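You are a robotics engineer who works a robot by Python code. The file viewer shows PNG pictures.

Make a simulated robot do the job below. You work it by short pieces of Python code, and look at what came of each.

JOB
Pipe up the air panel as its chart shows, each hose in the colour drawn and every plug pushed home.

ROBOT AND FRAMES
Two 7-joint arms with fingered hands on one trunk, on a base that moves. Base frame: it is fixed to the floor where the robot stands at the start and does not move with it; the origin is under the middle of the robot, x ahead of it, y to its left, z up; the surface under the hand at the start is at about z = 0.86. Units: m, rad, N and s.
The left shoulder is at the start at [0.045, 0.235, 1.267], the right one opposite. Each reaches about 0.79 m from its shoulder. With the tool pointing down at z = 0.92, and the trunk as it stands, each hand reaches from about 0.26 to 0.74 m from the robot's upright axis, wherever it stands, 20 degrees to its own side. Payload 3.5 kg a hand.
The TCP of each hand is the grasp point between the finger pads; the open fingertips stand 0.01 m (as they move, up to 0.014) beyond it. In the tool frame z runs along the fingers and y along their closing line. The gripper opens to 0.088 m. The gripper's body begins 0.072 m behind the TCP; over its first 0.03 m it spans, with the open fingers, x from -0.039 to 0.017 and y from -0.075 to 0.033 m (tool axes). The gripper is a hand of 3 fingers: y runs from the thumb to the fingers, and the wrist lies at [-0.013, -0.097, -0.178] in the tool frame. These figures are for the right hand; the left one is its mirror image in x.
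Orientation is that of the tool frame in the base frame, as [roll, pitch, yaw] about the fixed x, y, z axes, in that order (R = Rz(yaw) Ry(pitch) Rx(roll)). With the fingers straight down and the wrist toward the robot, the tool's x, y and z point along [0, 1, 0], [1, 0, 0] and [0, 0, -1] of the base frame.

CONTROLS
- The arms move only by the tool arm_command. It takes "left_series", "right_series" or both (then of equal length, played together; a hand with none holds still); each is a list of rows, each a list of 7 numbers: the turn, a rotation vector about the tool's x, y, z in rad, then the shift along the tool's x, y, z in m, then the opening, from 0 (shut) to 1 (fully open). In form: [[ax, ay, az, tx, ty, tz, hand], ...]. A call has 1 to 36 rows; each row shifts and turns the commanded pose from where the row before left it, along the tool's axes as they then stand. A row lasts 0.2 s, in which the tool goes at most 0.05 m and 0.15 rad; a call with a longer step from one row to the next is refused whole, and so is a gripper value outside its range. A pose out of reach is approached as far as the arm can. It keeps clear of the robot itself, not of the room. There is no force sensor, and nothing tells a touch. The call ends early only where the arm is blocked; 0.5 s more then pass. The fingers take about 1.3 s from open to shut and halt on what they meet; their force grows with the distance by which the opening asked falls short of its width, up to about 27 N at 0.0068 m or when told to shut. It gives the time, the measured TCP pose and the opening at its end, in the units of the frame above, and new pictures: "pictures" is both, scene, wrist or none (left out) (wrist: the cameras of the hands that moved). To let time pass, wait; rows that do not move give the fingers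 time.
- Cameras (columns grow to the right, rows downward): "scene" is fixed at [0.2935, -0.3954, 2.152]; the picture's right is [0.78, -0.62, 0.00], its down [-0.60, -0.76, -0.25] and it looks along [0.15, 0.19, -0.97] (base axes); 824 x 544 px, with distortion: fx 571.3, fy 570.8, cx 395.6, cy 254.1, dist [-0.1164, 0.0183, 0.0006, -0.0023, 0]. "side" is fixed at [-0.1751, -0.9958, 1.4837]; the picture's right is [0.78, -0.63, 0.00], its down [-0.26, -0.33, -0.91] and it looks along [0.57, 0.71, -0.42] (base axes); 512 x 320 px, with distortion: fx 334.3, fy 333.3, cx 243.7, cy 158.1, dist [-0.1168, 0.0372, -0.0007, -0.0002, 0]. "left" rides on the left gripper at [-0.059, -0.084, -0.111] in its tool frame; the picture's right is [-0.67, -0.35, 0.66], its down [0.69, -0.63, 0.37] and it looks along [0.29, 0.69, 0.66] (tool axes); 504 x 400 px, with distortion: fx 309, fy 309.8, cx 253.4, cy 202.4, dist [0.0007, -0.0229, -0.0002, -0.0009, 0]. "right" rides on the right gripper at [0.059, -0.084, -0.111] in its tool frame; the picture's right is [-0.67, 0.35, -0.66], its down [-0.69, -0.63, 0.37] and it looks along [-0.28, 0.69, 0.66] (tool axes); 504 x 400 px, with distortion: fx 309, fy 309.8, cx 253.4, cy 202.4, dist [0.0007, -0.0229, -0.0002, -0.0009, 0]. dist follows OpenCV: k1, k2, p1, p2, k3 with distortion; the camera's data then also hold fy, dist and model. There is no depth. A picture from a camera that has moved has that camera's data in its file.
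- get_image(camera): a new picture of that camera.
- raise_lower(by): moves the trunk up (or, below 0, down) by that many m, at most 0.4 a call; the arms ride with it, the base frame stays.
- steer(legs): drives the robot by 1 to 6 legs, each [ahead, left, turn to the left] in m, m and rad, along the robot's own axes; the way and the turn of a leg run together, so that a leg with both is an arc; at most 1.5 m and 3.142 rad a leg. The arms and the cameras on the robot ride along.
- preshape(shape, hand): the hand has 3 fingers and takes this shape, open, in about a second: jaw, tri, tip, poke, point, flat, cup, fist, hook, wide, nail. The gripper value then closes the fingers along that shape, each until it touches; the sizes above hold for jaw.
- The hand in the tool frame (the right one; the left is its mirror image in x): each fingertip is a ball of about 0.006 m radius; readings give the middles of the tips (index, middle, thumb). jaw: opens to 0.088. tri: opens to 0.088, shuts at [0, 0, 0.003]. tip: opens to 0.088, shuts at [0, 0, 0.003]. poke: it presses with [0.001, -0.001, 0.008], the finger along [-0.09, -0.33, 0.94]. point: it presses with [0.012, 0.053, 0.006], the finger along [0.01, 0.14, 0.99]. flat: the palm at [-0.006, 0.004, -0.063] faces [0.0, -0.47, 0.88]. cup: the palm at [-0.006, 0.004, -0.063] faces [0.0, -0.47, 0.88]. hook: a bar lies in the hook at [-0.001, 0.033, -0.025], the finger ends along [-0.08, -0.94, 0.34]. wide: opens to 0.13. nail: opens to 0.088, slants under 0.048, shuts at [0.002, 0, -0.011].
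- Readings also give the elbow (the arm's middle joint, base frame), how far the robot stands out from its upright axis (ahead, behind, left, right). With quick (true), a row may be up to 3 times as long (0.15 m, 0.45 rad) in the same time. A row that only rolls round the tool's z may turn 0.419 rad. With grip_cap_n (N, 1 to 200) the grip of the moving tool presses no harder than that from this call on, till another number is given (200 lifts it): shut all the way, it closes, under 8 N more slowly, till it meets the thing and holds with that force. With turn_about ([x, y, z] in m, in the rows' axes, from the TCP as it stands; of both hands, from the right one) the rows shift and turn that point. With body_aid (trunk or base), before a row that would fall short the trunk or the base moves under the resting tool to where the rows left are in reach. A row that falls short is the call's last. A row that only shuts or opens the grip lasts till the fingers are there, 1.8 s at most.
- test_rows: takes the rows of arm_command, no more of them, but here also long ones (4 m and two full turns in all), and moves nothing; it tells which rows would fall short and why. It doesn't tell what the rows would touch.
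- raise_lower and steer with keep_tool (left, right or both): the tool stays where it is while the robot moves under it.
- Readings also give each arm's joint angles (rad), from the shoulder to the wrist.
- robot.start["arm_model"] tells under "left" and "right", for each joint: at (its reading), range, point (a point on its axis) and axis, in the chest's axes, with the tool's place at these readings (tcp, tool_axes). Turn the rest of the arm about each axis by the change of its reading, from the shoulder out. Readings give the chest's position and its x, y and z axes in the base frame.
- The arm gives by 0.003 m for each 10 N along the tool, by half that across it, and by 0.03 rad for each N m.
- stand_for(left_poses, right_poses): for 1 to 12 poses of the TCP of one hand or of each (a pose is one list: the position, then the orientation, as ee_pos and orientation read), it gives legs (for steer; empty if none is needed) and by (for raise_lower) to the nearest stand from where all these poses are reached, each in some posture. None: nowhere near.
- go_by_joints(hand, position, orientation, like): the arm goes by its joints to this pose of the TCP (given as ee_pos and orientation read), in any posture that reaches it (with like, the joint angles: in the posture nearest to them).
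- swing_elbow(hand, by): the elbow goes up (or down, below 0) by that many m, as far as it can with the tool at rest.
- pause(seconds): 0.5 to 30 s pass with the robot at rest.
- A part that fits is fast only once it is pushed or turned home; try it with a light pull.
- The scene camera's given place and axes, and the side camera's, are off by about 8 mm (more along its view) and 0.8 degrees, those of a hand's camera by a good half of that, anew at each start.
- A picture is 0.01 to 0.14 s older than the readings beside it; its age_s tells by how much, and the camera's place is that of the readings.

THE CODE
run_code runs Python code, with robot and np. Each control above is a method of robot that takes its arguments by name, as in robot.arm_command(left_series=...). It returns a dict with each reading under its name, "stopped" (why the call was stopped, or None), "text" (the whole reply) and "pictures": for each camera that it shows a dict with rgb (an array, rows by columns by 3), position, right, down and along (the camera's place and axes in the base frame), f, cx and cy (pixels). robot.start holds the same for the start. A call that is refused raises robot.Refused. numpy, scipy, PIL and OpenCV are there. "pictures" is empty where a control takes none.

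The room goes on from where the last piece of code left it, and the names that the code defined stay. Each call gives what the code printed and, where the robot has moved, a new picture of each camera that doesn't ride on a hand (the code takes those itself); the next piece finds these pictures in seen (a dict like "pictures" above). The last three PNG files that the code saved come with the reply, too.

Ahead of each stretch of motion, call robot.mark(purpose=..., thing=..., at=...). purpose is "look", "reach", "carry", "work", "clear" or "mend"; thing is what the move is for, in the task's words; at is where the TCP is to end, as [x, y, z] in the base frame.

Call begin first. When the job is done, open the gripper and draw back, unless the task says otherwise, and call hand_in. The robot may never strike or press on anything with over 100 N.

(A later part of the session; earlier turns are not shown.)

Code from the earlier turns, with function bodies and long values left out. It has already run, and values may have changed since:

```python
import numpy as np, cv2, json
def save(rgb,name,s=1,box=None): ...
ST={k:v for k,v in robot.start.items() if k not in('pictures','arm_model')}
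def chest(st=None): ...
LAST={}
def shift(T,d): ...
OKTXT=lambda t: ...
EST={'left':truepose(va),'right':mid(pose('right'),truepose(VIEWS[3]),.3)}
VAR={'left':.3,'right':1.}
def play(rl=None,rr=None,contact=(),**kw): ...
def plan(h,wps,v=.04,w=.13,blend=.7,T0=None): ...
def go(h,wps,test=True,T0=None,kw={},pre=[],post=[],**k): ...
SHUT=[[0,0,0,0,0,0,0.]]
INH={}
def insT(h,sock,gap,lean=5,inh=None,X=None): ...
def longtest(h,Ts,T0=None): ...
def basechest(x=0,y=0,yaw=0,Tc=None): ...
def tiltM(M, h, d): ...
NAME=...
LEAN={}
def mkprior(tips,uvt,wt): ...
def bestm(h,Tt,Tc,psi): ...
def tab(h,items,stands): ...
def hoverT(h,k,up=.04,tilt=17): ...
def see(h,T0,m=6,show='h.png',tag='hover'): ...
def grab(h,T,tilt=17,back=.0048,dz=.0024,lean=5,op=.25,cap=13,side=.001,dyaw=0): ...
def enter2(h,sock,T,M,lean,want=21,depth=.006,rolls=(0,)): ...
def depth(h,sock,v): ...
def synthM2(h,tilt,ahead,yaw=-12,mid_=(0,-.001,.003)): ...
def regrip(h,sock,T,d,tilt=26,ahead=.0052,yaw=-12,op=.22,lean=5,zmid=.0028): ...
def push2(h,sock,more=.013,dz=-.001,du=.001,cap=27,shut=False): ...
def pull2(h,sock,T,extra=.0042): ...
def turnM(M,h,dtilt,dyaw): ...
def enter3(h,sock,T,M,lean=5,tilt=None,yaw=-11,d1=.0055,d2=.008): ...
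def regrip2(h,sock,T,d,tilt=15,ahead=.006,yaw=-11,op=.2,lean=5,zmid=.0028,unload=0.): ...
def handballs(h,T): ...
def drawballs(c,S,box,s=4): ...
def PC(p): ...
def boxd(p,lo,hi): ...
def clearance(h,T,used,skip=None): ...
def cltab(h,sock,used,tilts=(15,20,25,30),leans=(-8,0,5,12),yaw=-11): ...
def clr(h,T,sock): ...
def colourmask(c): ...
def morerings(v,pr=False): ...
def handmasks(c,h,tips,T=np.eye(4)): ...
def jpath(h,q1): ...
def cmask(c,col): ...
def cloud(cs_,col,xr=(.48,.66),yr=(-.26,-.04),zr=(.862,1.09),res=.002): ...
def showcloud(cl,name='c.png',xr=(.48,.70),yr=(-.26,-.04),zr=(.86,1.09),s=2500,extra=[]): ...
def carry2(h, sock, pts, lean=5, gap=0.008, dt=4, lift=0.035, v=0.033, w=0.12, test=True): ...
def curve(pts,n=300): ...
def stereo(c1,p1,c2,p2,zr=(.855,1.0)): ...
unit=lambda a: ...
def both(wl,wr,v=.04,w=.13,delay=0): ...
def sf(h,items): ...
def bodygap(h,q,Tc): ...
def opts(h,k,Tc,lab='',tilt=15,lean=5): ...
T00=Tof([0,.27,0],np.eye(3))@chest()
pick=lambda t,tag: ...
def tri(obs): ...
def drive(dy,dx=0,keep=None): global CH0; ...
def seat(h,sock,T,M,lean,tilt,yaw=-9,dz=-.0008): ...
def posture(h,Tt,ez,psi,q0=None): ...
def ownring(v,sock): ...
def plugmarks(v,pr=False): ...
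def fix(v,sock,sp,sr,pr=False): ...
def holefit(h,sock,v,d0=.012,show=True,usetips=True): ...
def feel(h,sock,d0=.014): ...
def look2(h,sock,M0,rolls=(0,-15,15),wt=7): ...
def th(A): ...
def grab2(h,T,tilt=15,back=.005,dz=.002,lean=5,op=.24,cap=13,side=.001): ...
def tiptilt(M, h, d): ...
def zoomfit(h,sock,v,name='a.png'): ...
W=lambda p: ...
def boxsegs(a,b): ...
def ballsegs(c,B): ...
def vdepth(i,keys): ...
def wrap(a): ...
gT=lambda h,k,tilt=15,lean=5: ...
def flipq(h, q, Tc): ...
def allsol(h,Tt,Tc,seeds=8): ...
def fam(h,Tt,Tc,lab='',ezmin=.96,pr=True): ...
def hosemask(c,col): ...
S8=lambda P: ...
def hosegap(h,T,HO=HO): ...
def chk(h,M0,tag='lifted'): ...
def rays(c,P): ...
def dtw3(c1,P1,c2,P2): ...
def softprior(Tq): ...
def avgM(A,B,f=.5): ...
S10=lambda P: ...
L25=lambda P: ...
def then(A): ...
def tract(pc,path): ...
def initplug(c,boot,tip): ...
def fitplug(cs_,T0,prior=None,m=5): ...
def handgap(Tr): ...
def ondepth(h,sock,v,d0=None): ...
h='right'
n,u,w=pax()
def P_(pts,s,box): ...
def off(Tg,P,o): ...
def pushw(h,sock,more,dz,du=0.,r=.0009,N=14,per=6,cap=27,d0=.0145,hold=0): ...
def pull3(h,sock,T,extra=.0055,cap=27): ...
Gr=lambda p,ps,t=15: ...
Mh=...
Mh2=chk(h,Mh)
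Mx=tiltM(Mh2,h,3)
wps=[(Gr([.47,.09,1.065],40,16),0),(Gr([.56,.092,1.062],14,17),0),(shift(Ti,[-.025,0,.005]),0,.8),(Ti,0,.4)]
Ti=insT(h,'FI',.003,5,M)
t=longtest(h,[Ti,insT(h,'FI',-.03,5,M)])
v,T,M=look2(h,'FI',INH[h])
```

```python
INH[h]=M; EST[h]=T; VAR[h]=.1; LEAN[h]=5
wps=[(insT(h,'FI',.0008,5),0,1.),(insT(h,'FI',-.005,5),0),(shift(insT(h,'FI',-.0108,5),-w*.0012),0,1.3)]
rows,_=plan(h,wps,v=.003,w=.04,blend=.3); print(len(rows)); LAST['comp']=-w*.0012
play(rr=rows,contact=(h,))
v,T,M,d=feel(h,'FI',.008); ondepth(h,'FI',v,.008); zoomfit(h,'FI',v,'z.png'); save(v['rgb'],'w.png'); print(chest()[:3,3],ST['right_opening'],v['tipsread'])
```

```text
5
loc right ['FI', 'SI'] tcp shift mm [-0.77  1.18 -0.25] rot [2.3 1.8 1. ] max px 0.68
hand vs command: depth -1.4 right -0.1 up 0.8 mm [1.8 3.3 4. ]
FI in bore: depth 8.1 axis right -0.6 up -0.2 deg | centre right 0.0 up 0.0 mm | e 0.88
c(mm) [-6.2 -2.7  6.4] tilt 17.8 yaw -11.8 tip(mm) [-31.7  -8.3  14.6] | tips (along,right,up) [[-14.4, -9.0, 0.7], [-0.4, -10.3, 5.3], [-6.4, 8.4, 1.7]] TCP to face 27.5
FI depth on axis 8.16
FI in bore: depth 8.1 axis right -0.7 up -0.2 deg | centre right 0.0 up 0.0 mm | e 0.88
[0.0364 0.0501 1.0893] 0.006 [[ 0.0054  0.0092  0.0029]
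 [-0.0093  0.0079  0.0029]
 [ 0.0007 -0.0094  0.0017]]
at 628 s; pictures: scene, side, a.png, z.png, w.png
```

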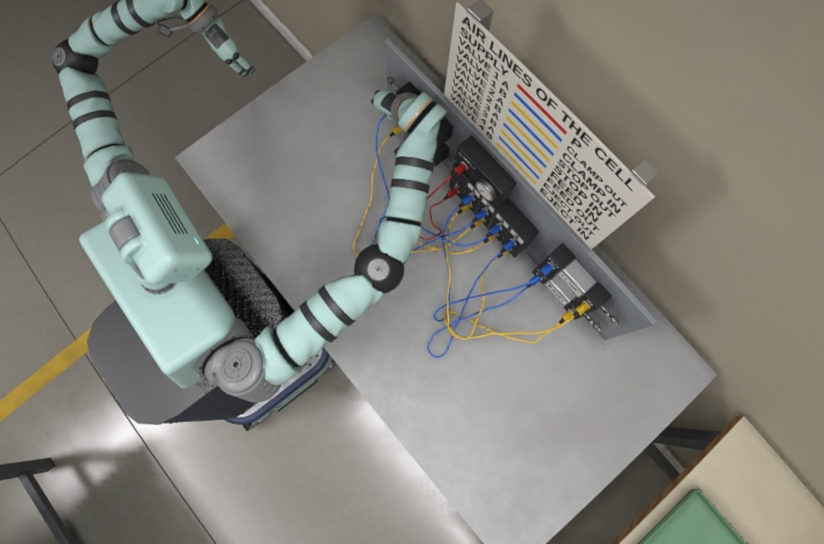

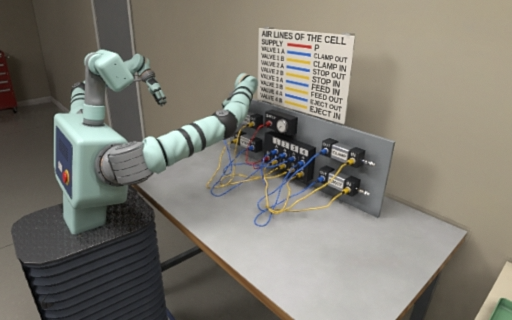

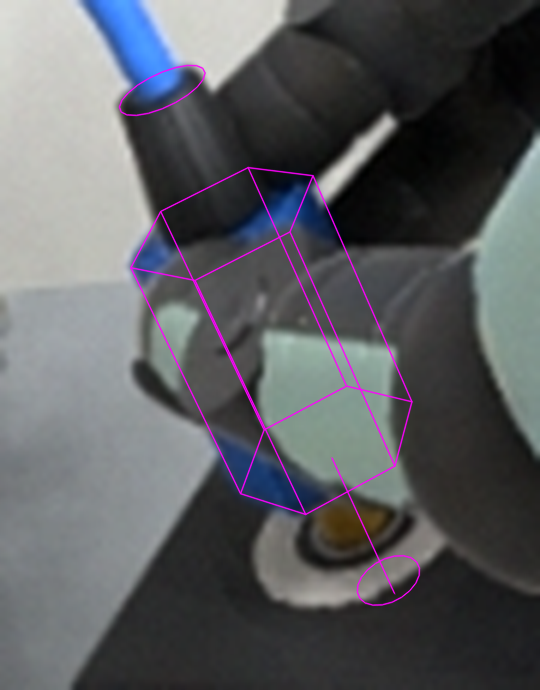

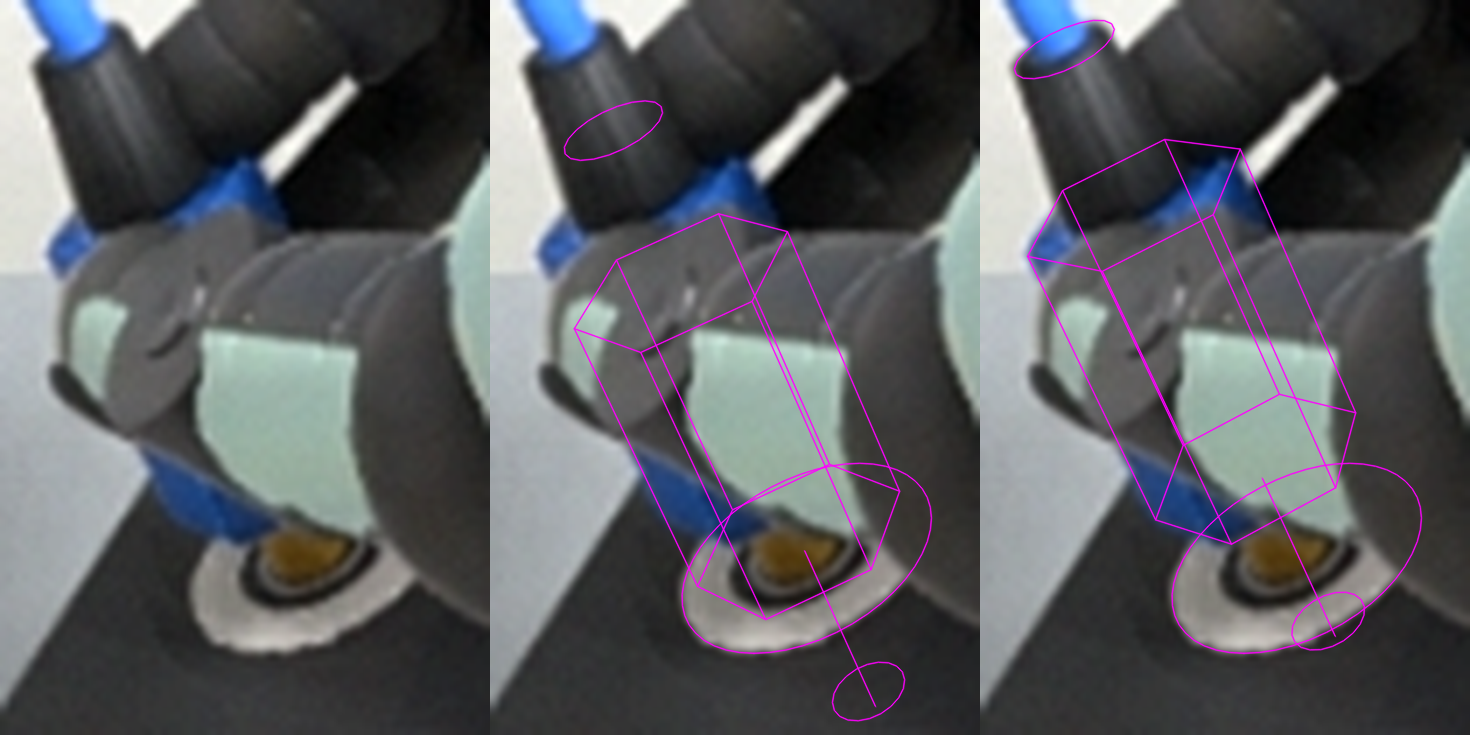

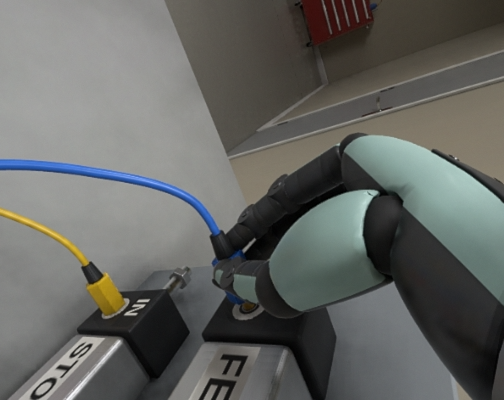

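```python
v,T,M,d=pushw(h,'FI',.0135,-.0036,du=.0007,r=.0004,N=10,d0=.012); ondepth(h,'FI',v); ondepth(h,'FI',v,.010); zoomfit(h,'FI',v,'z.png'); print(chest()[:3,3],ST['right_opening'],v['tipsread'])
```

```text
loc right ['FI', 'SI'] tcp shift mm [ 0.42  0.56 -0.25] rot [ 2.   0.7 -0.1] max px 0.54
hand vs command: depth -11.8 right -1.0 up 5.0 mm [ 1.7  7.1 12.1]
FI in bore: depth 9.4 axis right 2.7 up 0.5 deg | centre right -0.8 up -0.4 mm | e 1.07
c(mm) [-4.3 -1.9  7. ] tilt 16.6 yaw -15.4 tip(mm) [-29.6  -9.1  14.5] | tips (along,right,up) [[-12.3, -9.9, 2.7], [3.1, -8.7, 6.2], [-7.7, 6.9, 2.4]] TCP to face 24.4
FI depth on axis 15.34
FI depth on axis 8.80
FI in bore: depth 9.4 axis right 2.7 up 0.5 deg | centre right -0.8 up -0.4 mm | e 1.08
[0.0304 0.05   1.09  ] 0.0041 [[ 0.0044  0.0107  0.0024]
 [-0.0108  0.0064  0.0034]
 [ 0.0033 -0.0066  0.0015]]
at 631 s; pictures: scene, side, a.png, z.png
```

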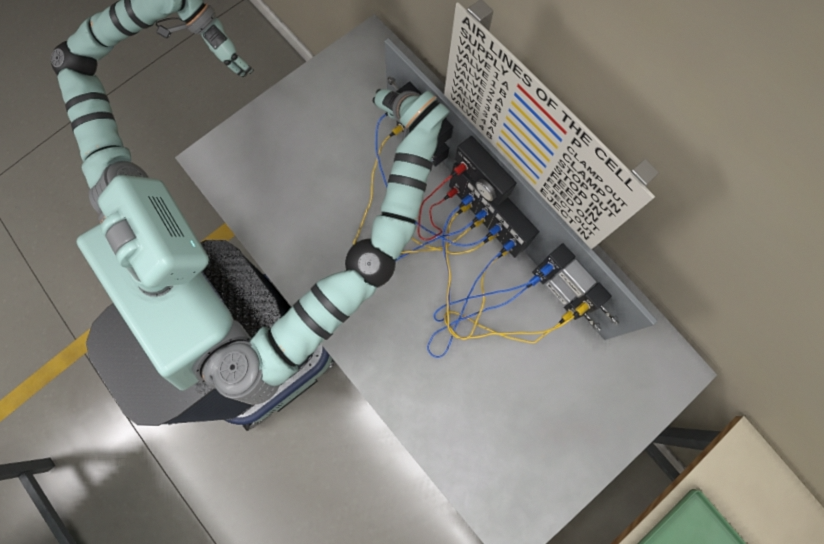

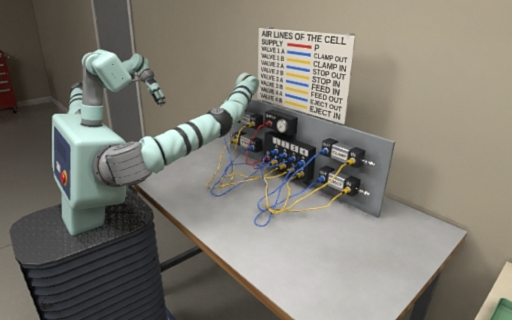

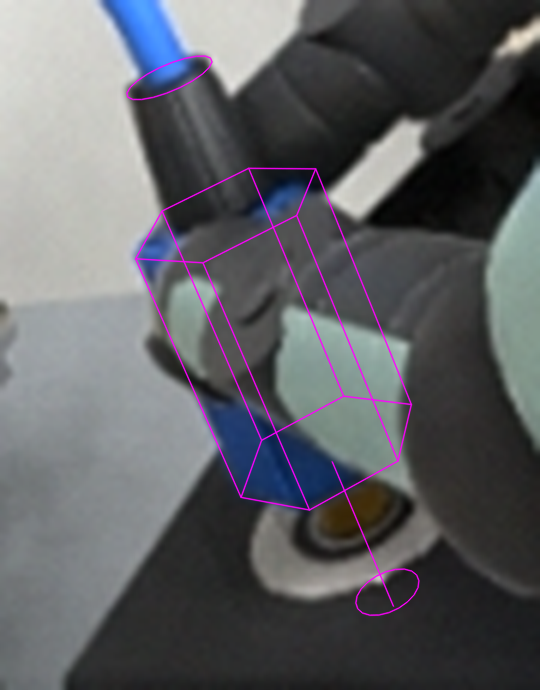

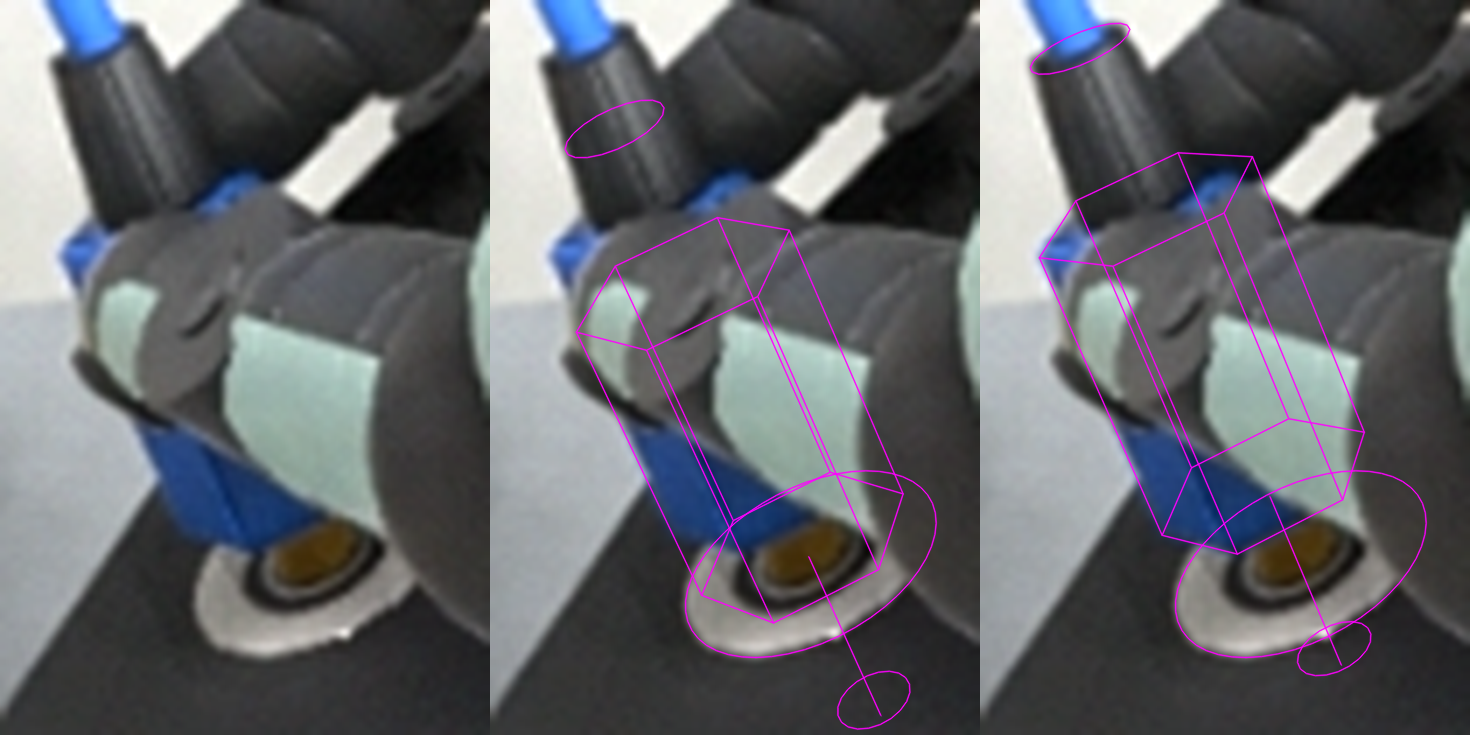

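```python
v,T,M,d=regrip2(h,'FI',T,.009,tilt=20,ahead=.0056,yaw=-4,op=.25,lean=5,zmid=.0024,unload=.001); ondepth(h,'FI',v,.009); zoomfit(h,'FI',v,'z.png'); print(v['tipsread'])
```

```text
loc right ['SI'] tcp shift mm [-0.64  1.14  0.32] rot [1.4 0.5 1.1] max px 0.22
hand vs command: depth -1.2 right 0.8 up -0.8 mm [-0.3 -5.3 -2.2]
FI in bore: depth 10.9 axis right 3.7 up 3.6 deg | centre right -1.3 up -1.4 mm | e 0.69
c(mm) [-8.1  0.4  6.2] tilt 16.4 yaw -7.3 tip(mm) [-34.1  -3.1  13.8] | tips (along,right,up) [[-14.3, -16.0, -0.1], [-1.1, -15.7, 3.3], [-7.8, 19.2, -1.3]] TCP to face 26.0
wanted c(mm) [-5.2 -1.4  4.3] tilt 20.0 yaw -4.0 tip(mm) [-30.9  -3.3  13.6]
FI depth on axis 8.84
FI in bore: depth 11.1 axis right 4.0 up 3.8 deg | centre right -1.4 up -1.5 mm | e 0.70
[[ 0.0047  0.0172  0.003 ]
 [-0.0088  0.0163  0.0044]
 [ 0.0003 -0.0183  0.0027]]
at 635 s; pictures: scene, side, a.png, z.png
```

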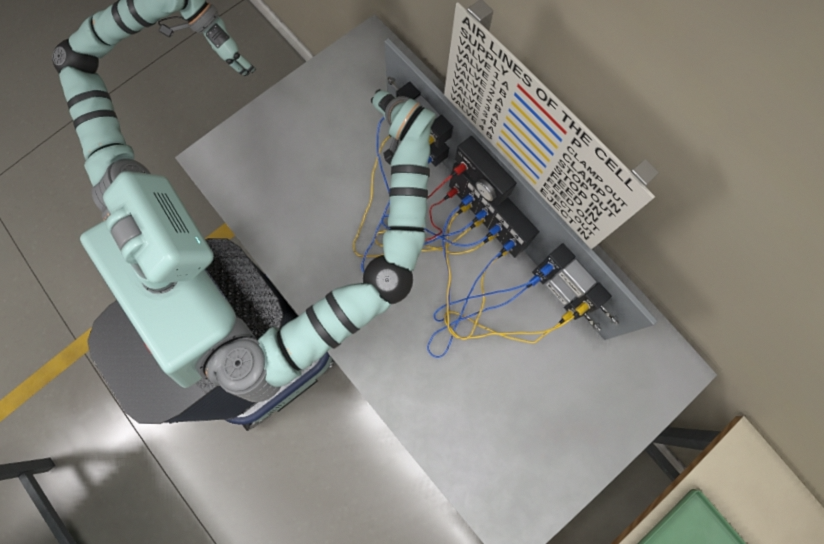

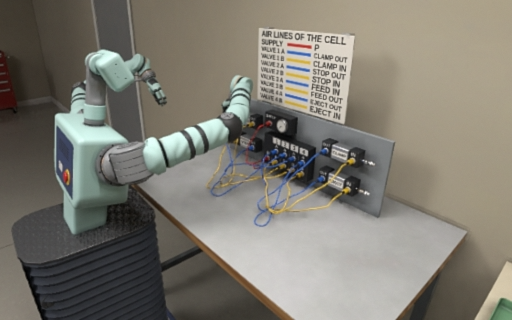

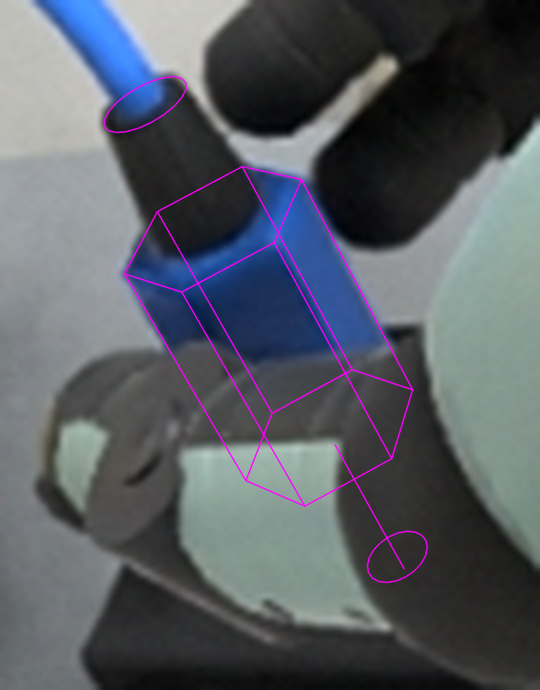

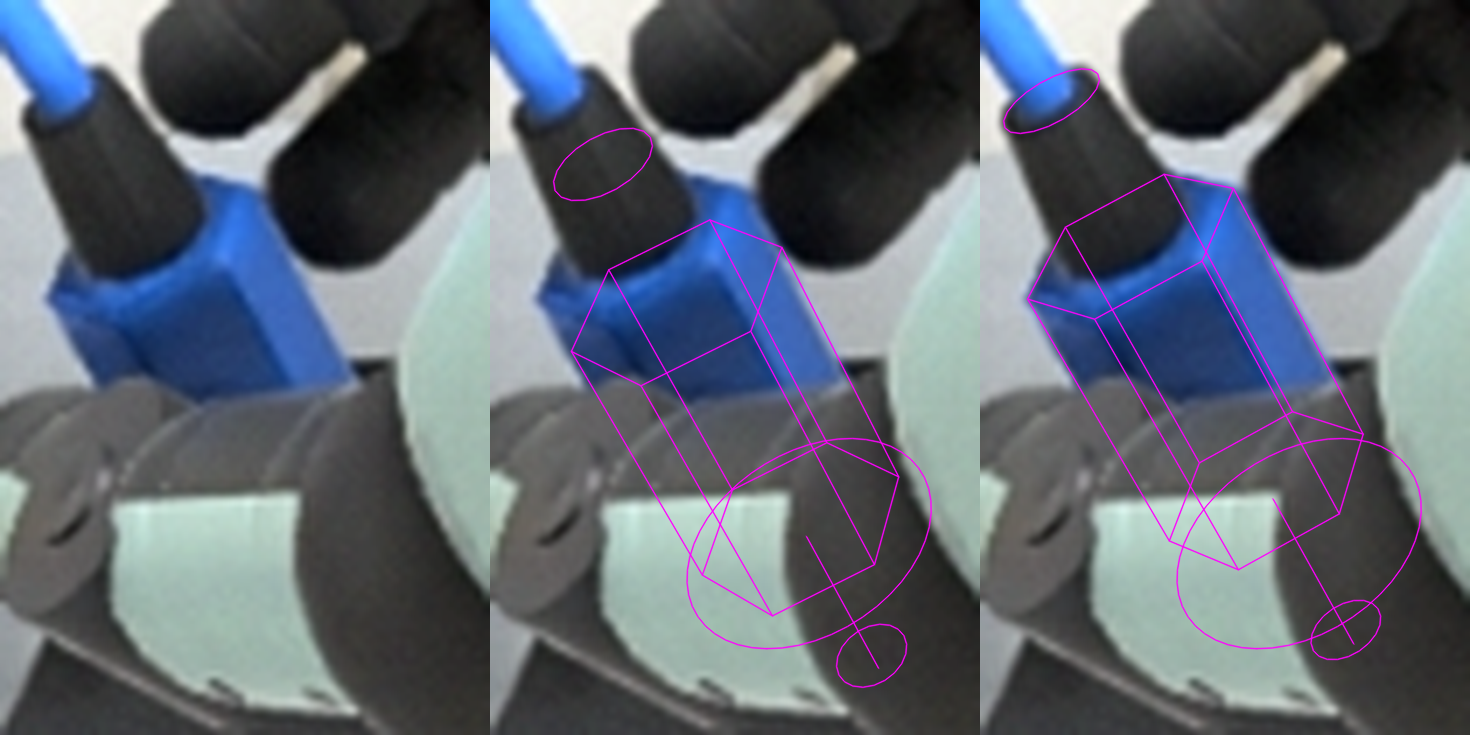

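```python
EST[h]=T
robot.mark(purpose='work',thing='blue hose plug into '+NAME['FI'],at=list(EST[h][:3,3]+n*.008))
rows,_=plan(h,[(shift(T,w*.0008+n*.0008),.25)],v=.003); play(rr=rows+SHUT,contact=(h,),grip_cap_n=27); LAST['comp']=np.zeros(3)
v,T,M,d=pushw(h,'FI',.012,-.0036,du=.001,r=.0004,N=10,d0=.012); ondepth(h,'FI',v); ondepth(h,'FI',v,.010); zoomfit(h,'FI',v,'z.png'); print(chest()[:3,3],ST['right_opening'],v['tipsread'])
```

```text
loc right ['SI'] tcp shift mm [0.25 0.25 0.31] rot [ 0.4 -0.4  0. ] max px 0.08
hand vs command: depth -7.4 right -1.8 up 4.9 mm [1.2 3.5 5. ]
FI in bore: depth 10.7 axis right 2.0 up 1.9 deg | centre right -0.7 up -0.5 mm | e 0.80
c(mm) [-2.3 -0.6  5.2] tilt 18.0 yaw -6.0 tip(mm) [-28.2  -3.5  13.6] | tips (along,right,up) [[-8.6, -9.9, 0.2], [5.1, -9.0, 5.2], [-5.7, 10.6, 0.1]] TCP to face 20.6
FI depth on axis 9.67
FI depth on axis 9.68
FI in bore: depth 10.7 axis right 2.1 up 2.0 deg | centre right -0.8 up -0.5 mm | e 0.80
[0.0339 0.0513 1.0895] 0.0065 [[ 0.0053  0.0098  0.0032]
 [-0.0092  0.0084  0.0031]
 [ 0.0034 -0.0107  0.002 ]]
at 639 s; pictures: scene, side, a.png, z.png
```

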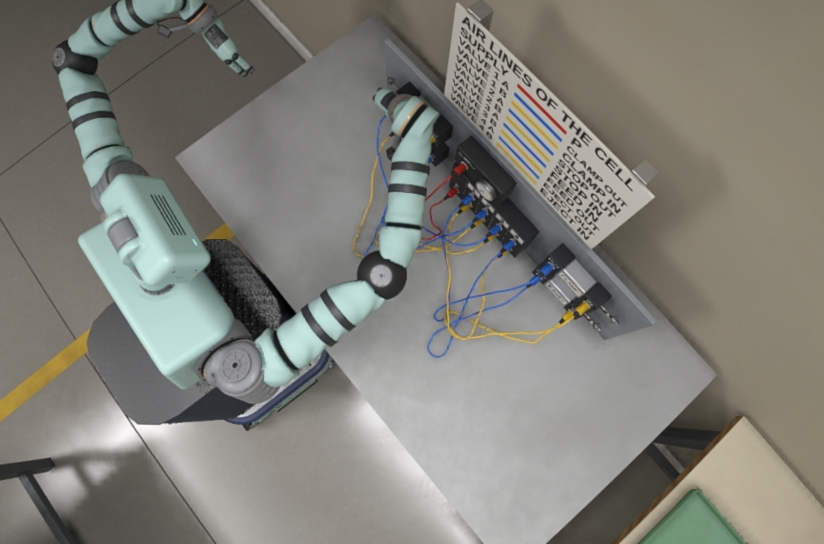

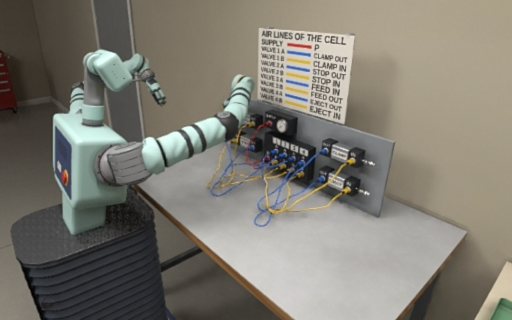

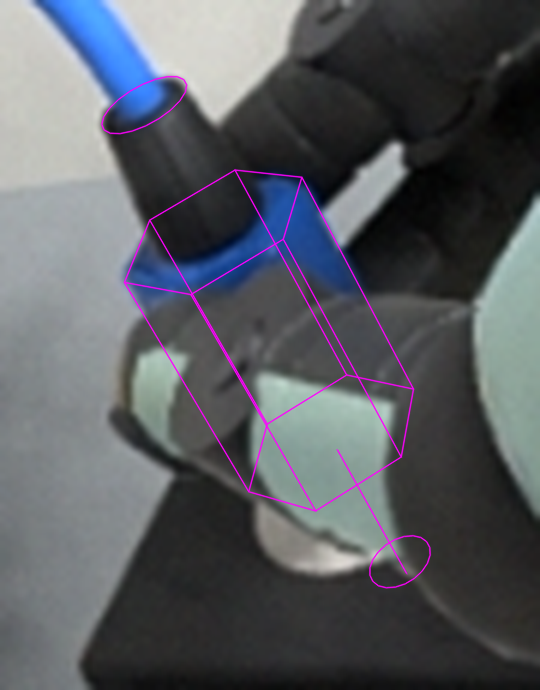

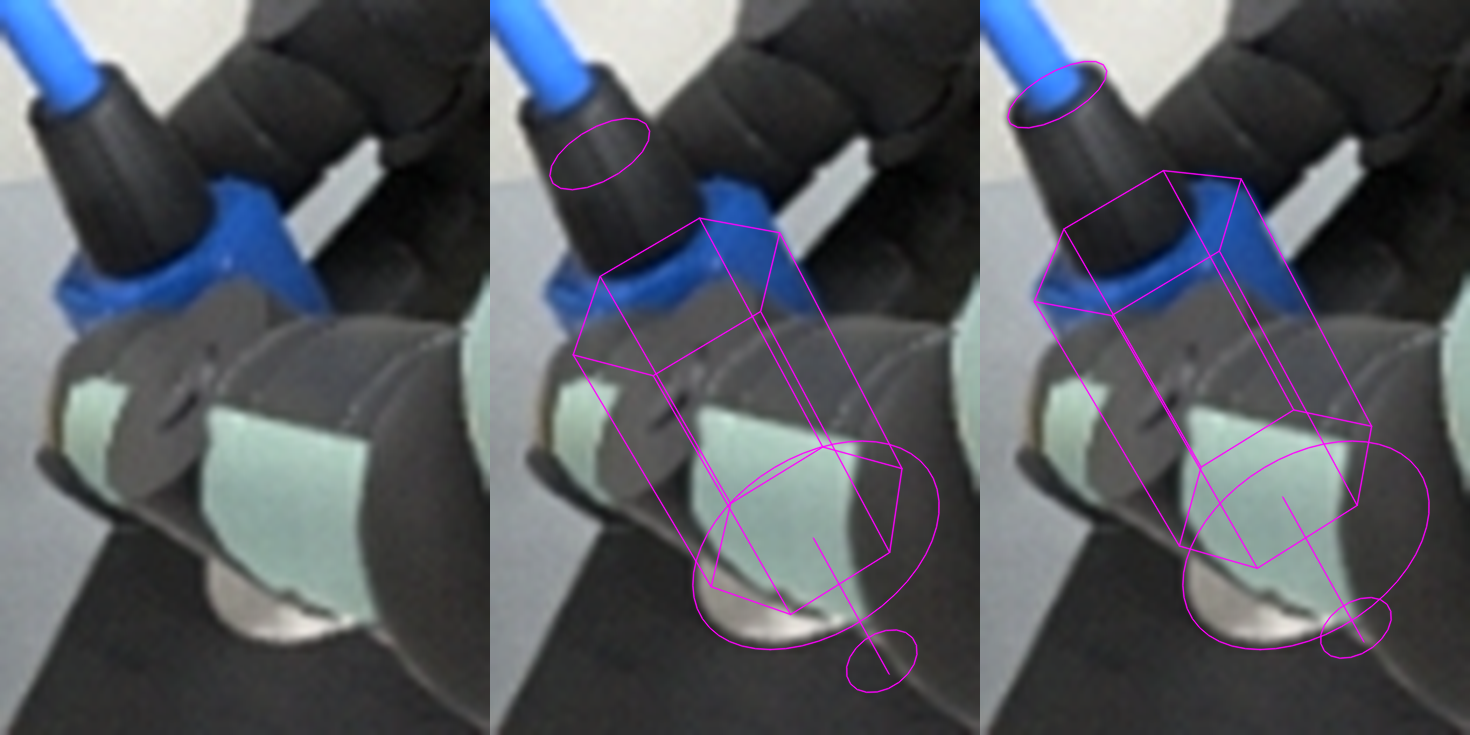

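```python
v,T,M,d=regrip2(h,'FI',T,.0102,tilt=21,ahead=.007,yaw=-7,op=.25,lean=5,zmid=.0028,unload=.001); ondepth(h,'FI',v,.010); zoomfit(h,'FI',v,'z.png'); print(v['tipsread'])
```

```text
loc right ['SI'] tcp shift mm [-0.42  0.97  0.39] rot [1.3 0.2 0.8] max px 0.17
hand vs command: depth -0.0 right -0.2 up 1.0 mm [2.9 7.7 3.1]
FI in bore: depth 12.5 axis right 3.7 up 1.6 deg | centre right -1.3 up -0.5 mm | e 0.73
c(mm) [-8.3 -1.3  7.6] tilt 18.6 yaw -10.7 tip(mm) [-33.8  -6.3  16.2] | tips (along,right,up) [[-16.1, -16.7, 0.6], [-3.4, -17.2, 6.9], [-7.0, 18.0, -0.8]] TCP to face 25.3
wanted c(mm) [-6.5 -1.9  5.3] tilt 21.0 yaw -7.0 tip(mm) [-31.8  -5.2  15. ]
FI depth on axis 11.12
FI in bore: depth 12.5 axis right 3.6 up 1.5 deg | centre right -1.3 up -0.4 mm | e 0.73
[[ 0.005   0.0173  0.0036]
 [-0.0091  0.0168  0.0022]
 [ 0.     -0.0182  0.0036]]
at 642 s; pictures: scene, side, a.png, z.png
```

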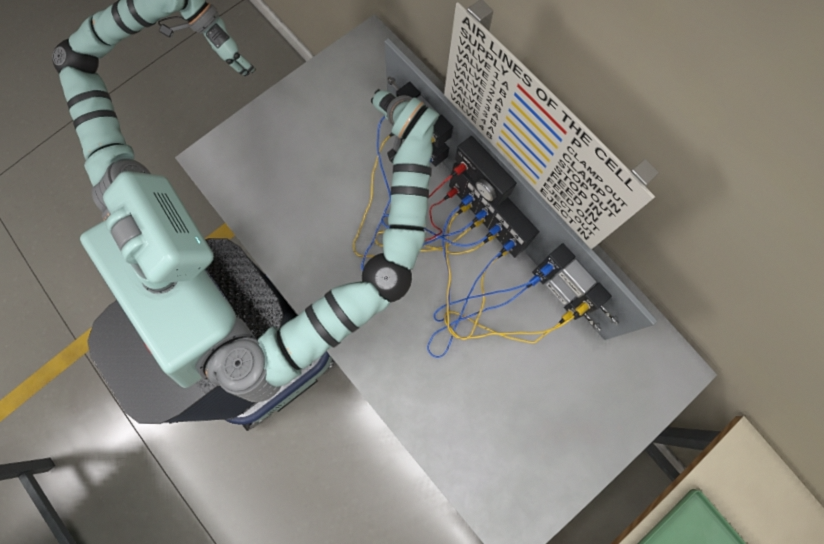

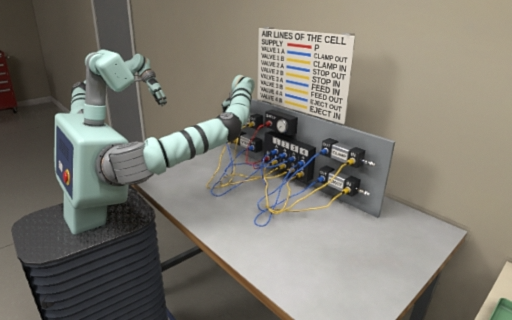

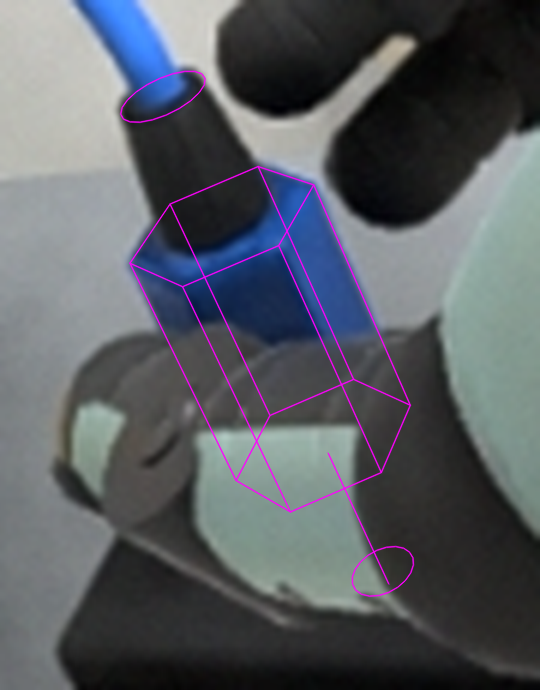

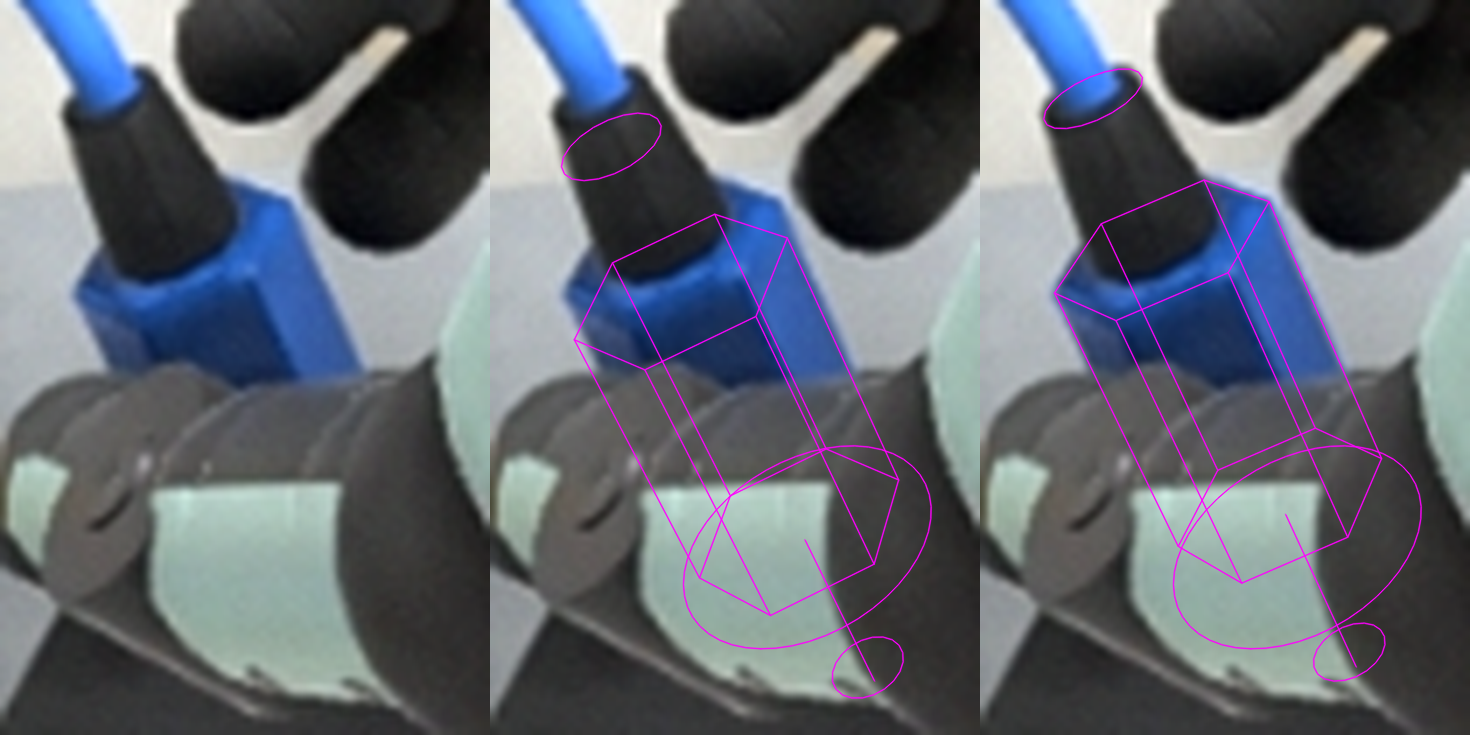

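```python
EST[h]=T
robot.mark(purpose='work',thing='blue hose plug into '+NAME['FI'],at=list(EST[h][:3,3]+n*.007))
rows,_=plan(h,[(shift(T,-w*.001+u*.0006+n*.0003),.25)],v=.003); play(rr=rows+SHUT,contact=(h,),grip_cap_n=27); LAST['comp']=np.zeros(3)
v,T,M,d=pushw(h,'FI',.0145,-.005,du=.0016,r=.0003,N=9,d0=.013); ondepth(h,'FI',v); ondepth(h,'FI',v,.011); zoomfit(h,'FI',v,'z.png'); print(chest()[:3,3],ST['right_opening'],v['tipsread'])
```

```text
loc right ['SI'] tcp shift mm [-1.06  0.83 -0.06] rot [0.8 1.1 1.1] max px 0.24
hand vs command: depth -9.5 right -2.0 up 5.1 mm [-4.   0.9  5.1]
FI in bore: depth 14.8 axis right 2.3 up 1.6 deg | centre right -0.6 up -0.3 mm | e 0.70
c(mm) [-5.8 -1.3  5.4] tilt 18.6 yaw -9.5 tip(mm) [-31.3  -5.9  14. ] | tips (along,right,up) [[-13.9, -7.9, -2.3], [0.7, -9.8, 6.1], [-6.3, 9.5, 0.2]] TCP to face 19.9
FI depth on axis 13.98
FI depth on axis 13.99
FI in bore: depth 14.8 axis right 2.3 up 1.6 deg | centre right -0.6 up -0.3 mm | e 0.70
[0.0329 0.0513 1.088 ] 0.0039 [[ 0.0073  0.0081  0.0038]
 [-0.0095  0.0088  0.0013]
 [ 0.0009 -0.0099  0.0018]]
at 646 s; pictures: scene, side, a.png, z.png
```

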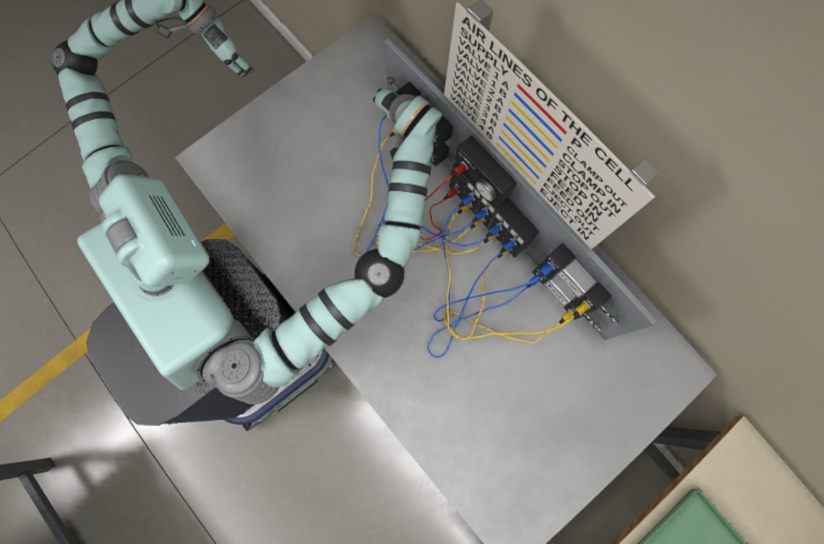

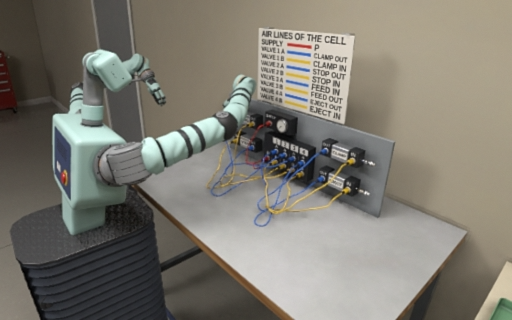

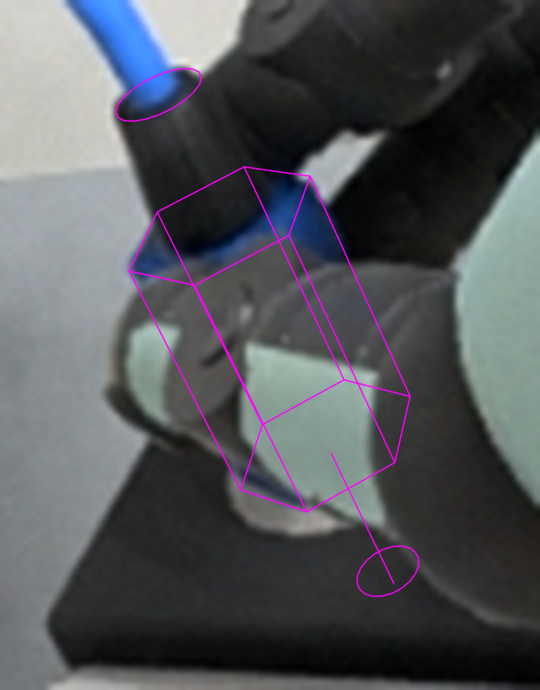

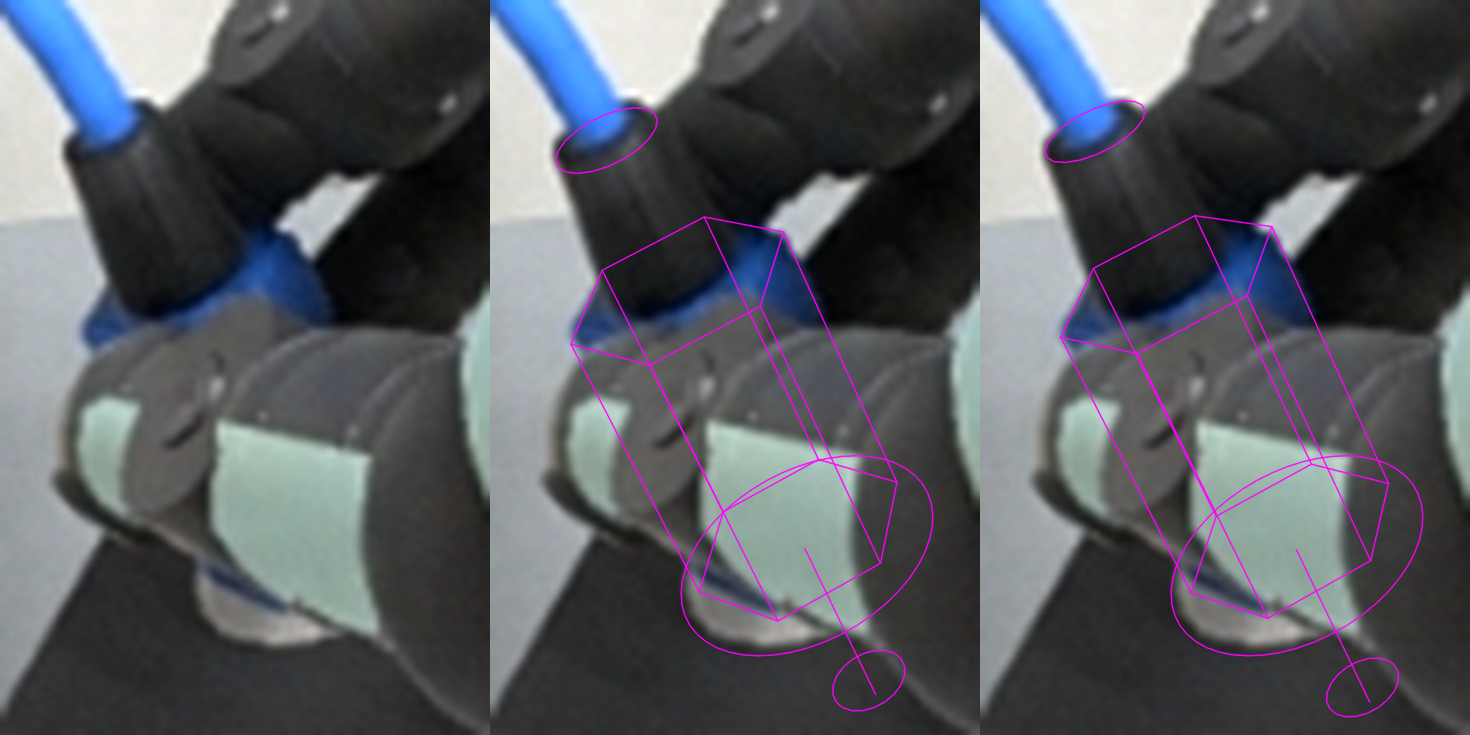

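```python
v0=v; T0_=T.copy()
v,T,M,d=pushw(h,'FI',.0035,-.0016,du=.0003,r=.0003,N=5,hold=2); ondepth(h,'FI',v); zoomfit(h,'FI',v,'z.png'); print(chest()[:3,3],ST['right_opening'],v['tipsread'],'hand moved',(T[:3,3]-T0_[:3,3])@n*1e3)
```

```text
loc right ['SI'] tcp shift mm [-0.59  0.7   0.13] rot [0.8 0.6 0.7] max px 0.16
hand vs command: depth -11.9 right -2.5 up 5.9 mm [-2.7  1.6  9.2]
FI in bore: depth 15.3 axis right 4.0 up 3.1 deg | centre right -0.8 up -1.0 mm | e 0.63
c(mm) [-5.3 -1.2  5.2] tilt 16.9 yaw -11.3 tip(mm) [-31.   -6.6  13. ] | tips (along,right,up) [[-13.5, -7.8, -2.4], [1.4, -8.8, 4.3], [-6.9, 8.8, -0.2]] TCP to face 18.8
FI depth on axis 13.83
FI in bore: depth 15.2 axis right 3.6 up 2.8 deg | centre right -0.7 up -0.9 mm | e 0.63
[0.0309 0.0491 1.0893] 0.0043 [[ 0.0073  0.0081  0.0038]
 [-0.009   0.0077  0.0029]
 [ 0.002  -0.009   0.0019]] hand moved 1.0717280151290531
at 647 s; pictures: scene, side, a.png, z.png
```

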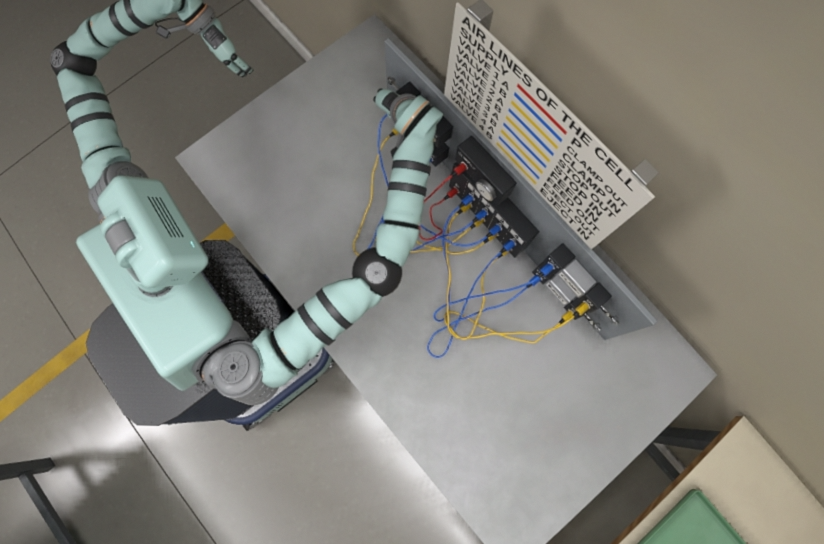

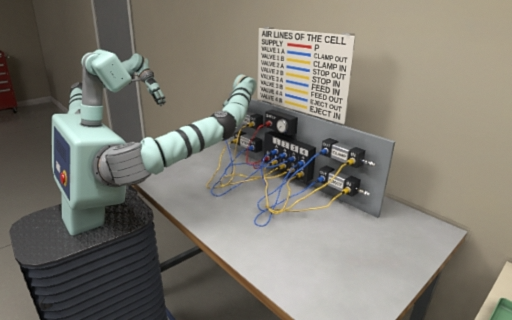

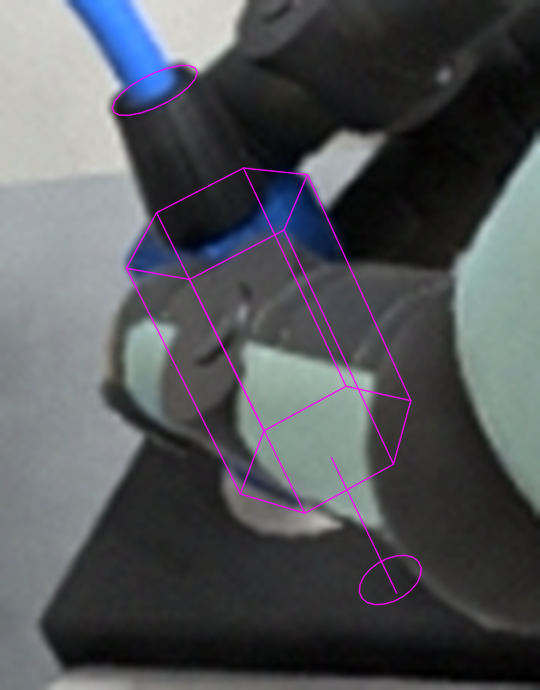

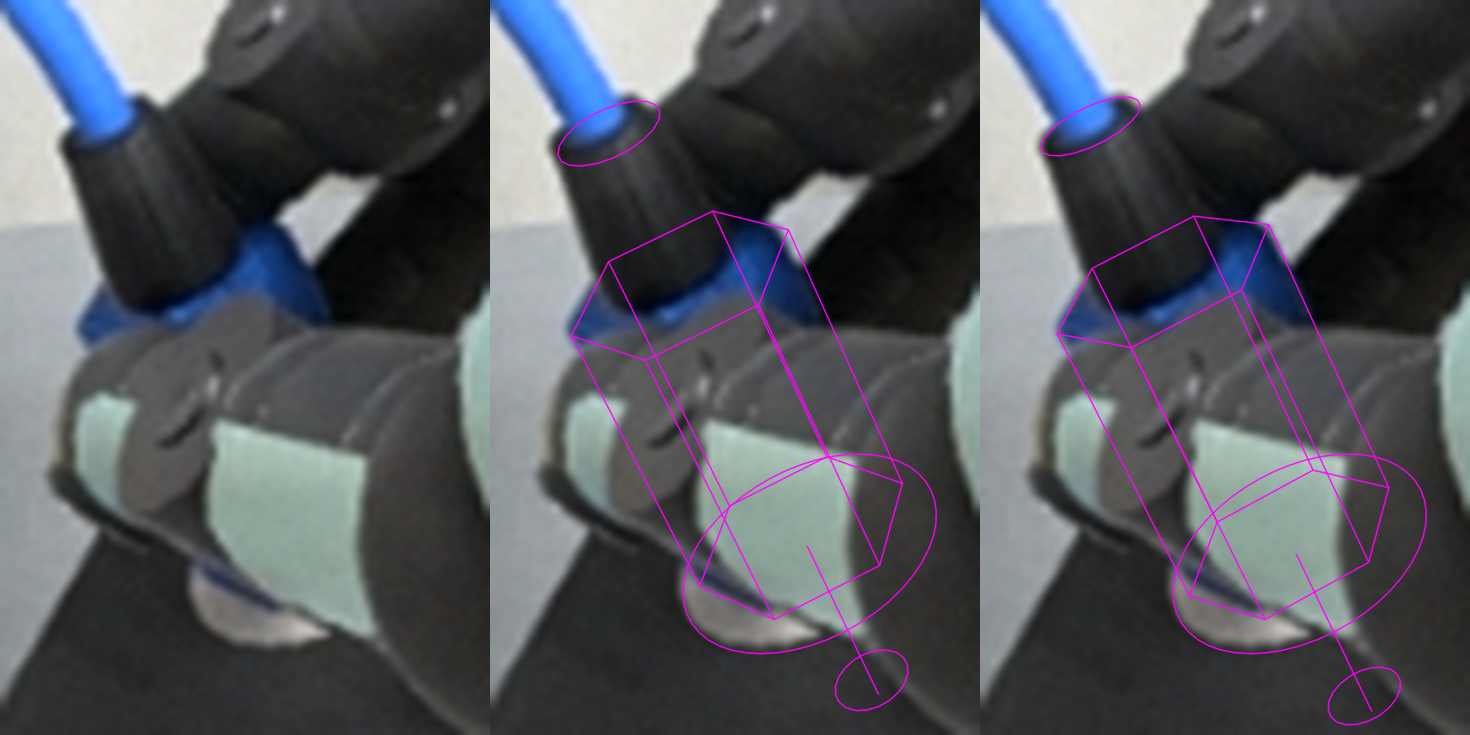

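```python
v,T,M,d=pull3(h,'FI',T,.0075); ondepth(h,'FI',v); zoomfit(h,'FI',v,'z.png'); print(chest()[:3,3],ST['right_opening'],v['tipsread'])
```

```text
loc right ['SI'] tcp shift mm [-0.41  0.32 -0.03] rot [0.3 0.4 0.4] max px 0.10
hand vs command: depth 4.2 right 0.4 up -0.4 mm [-5.5 -8.1 -4.3]
FI in bore: depth 13.3 axis right -1.3 up -0.8 deg | centre right 0.3 up 0.5 mm | e 0.82
c(mm) [-6.6 -1.9  4.8] tilt 21.9 yaw -5.7 tip(mm) [-31.8  -4.6  14.9] | tips (along,right,up) [[-13.0, -7.9, -2.6], [0.4, -9.5, 3.4], [-5.9, 9.6, -0.2]] TCP to face 22.1
FI depth on axis 13.92
FI in bore: depth 13.2 axis right -1.3 up -0.8 deg | centre right 0.3 up 0.5 mm | e 0.82
[0.041  0.0517 1.0883] 0.0036 [[ 0.0057  0.0072  0.0035]
 [-0.009   0.0077  0.0029]
 [-0.0003 -0.0107  0.0017]]
at 648 s; pictures: scene, side, a.png, z.png
```

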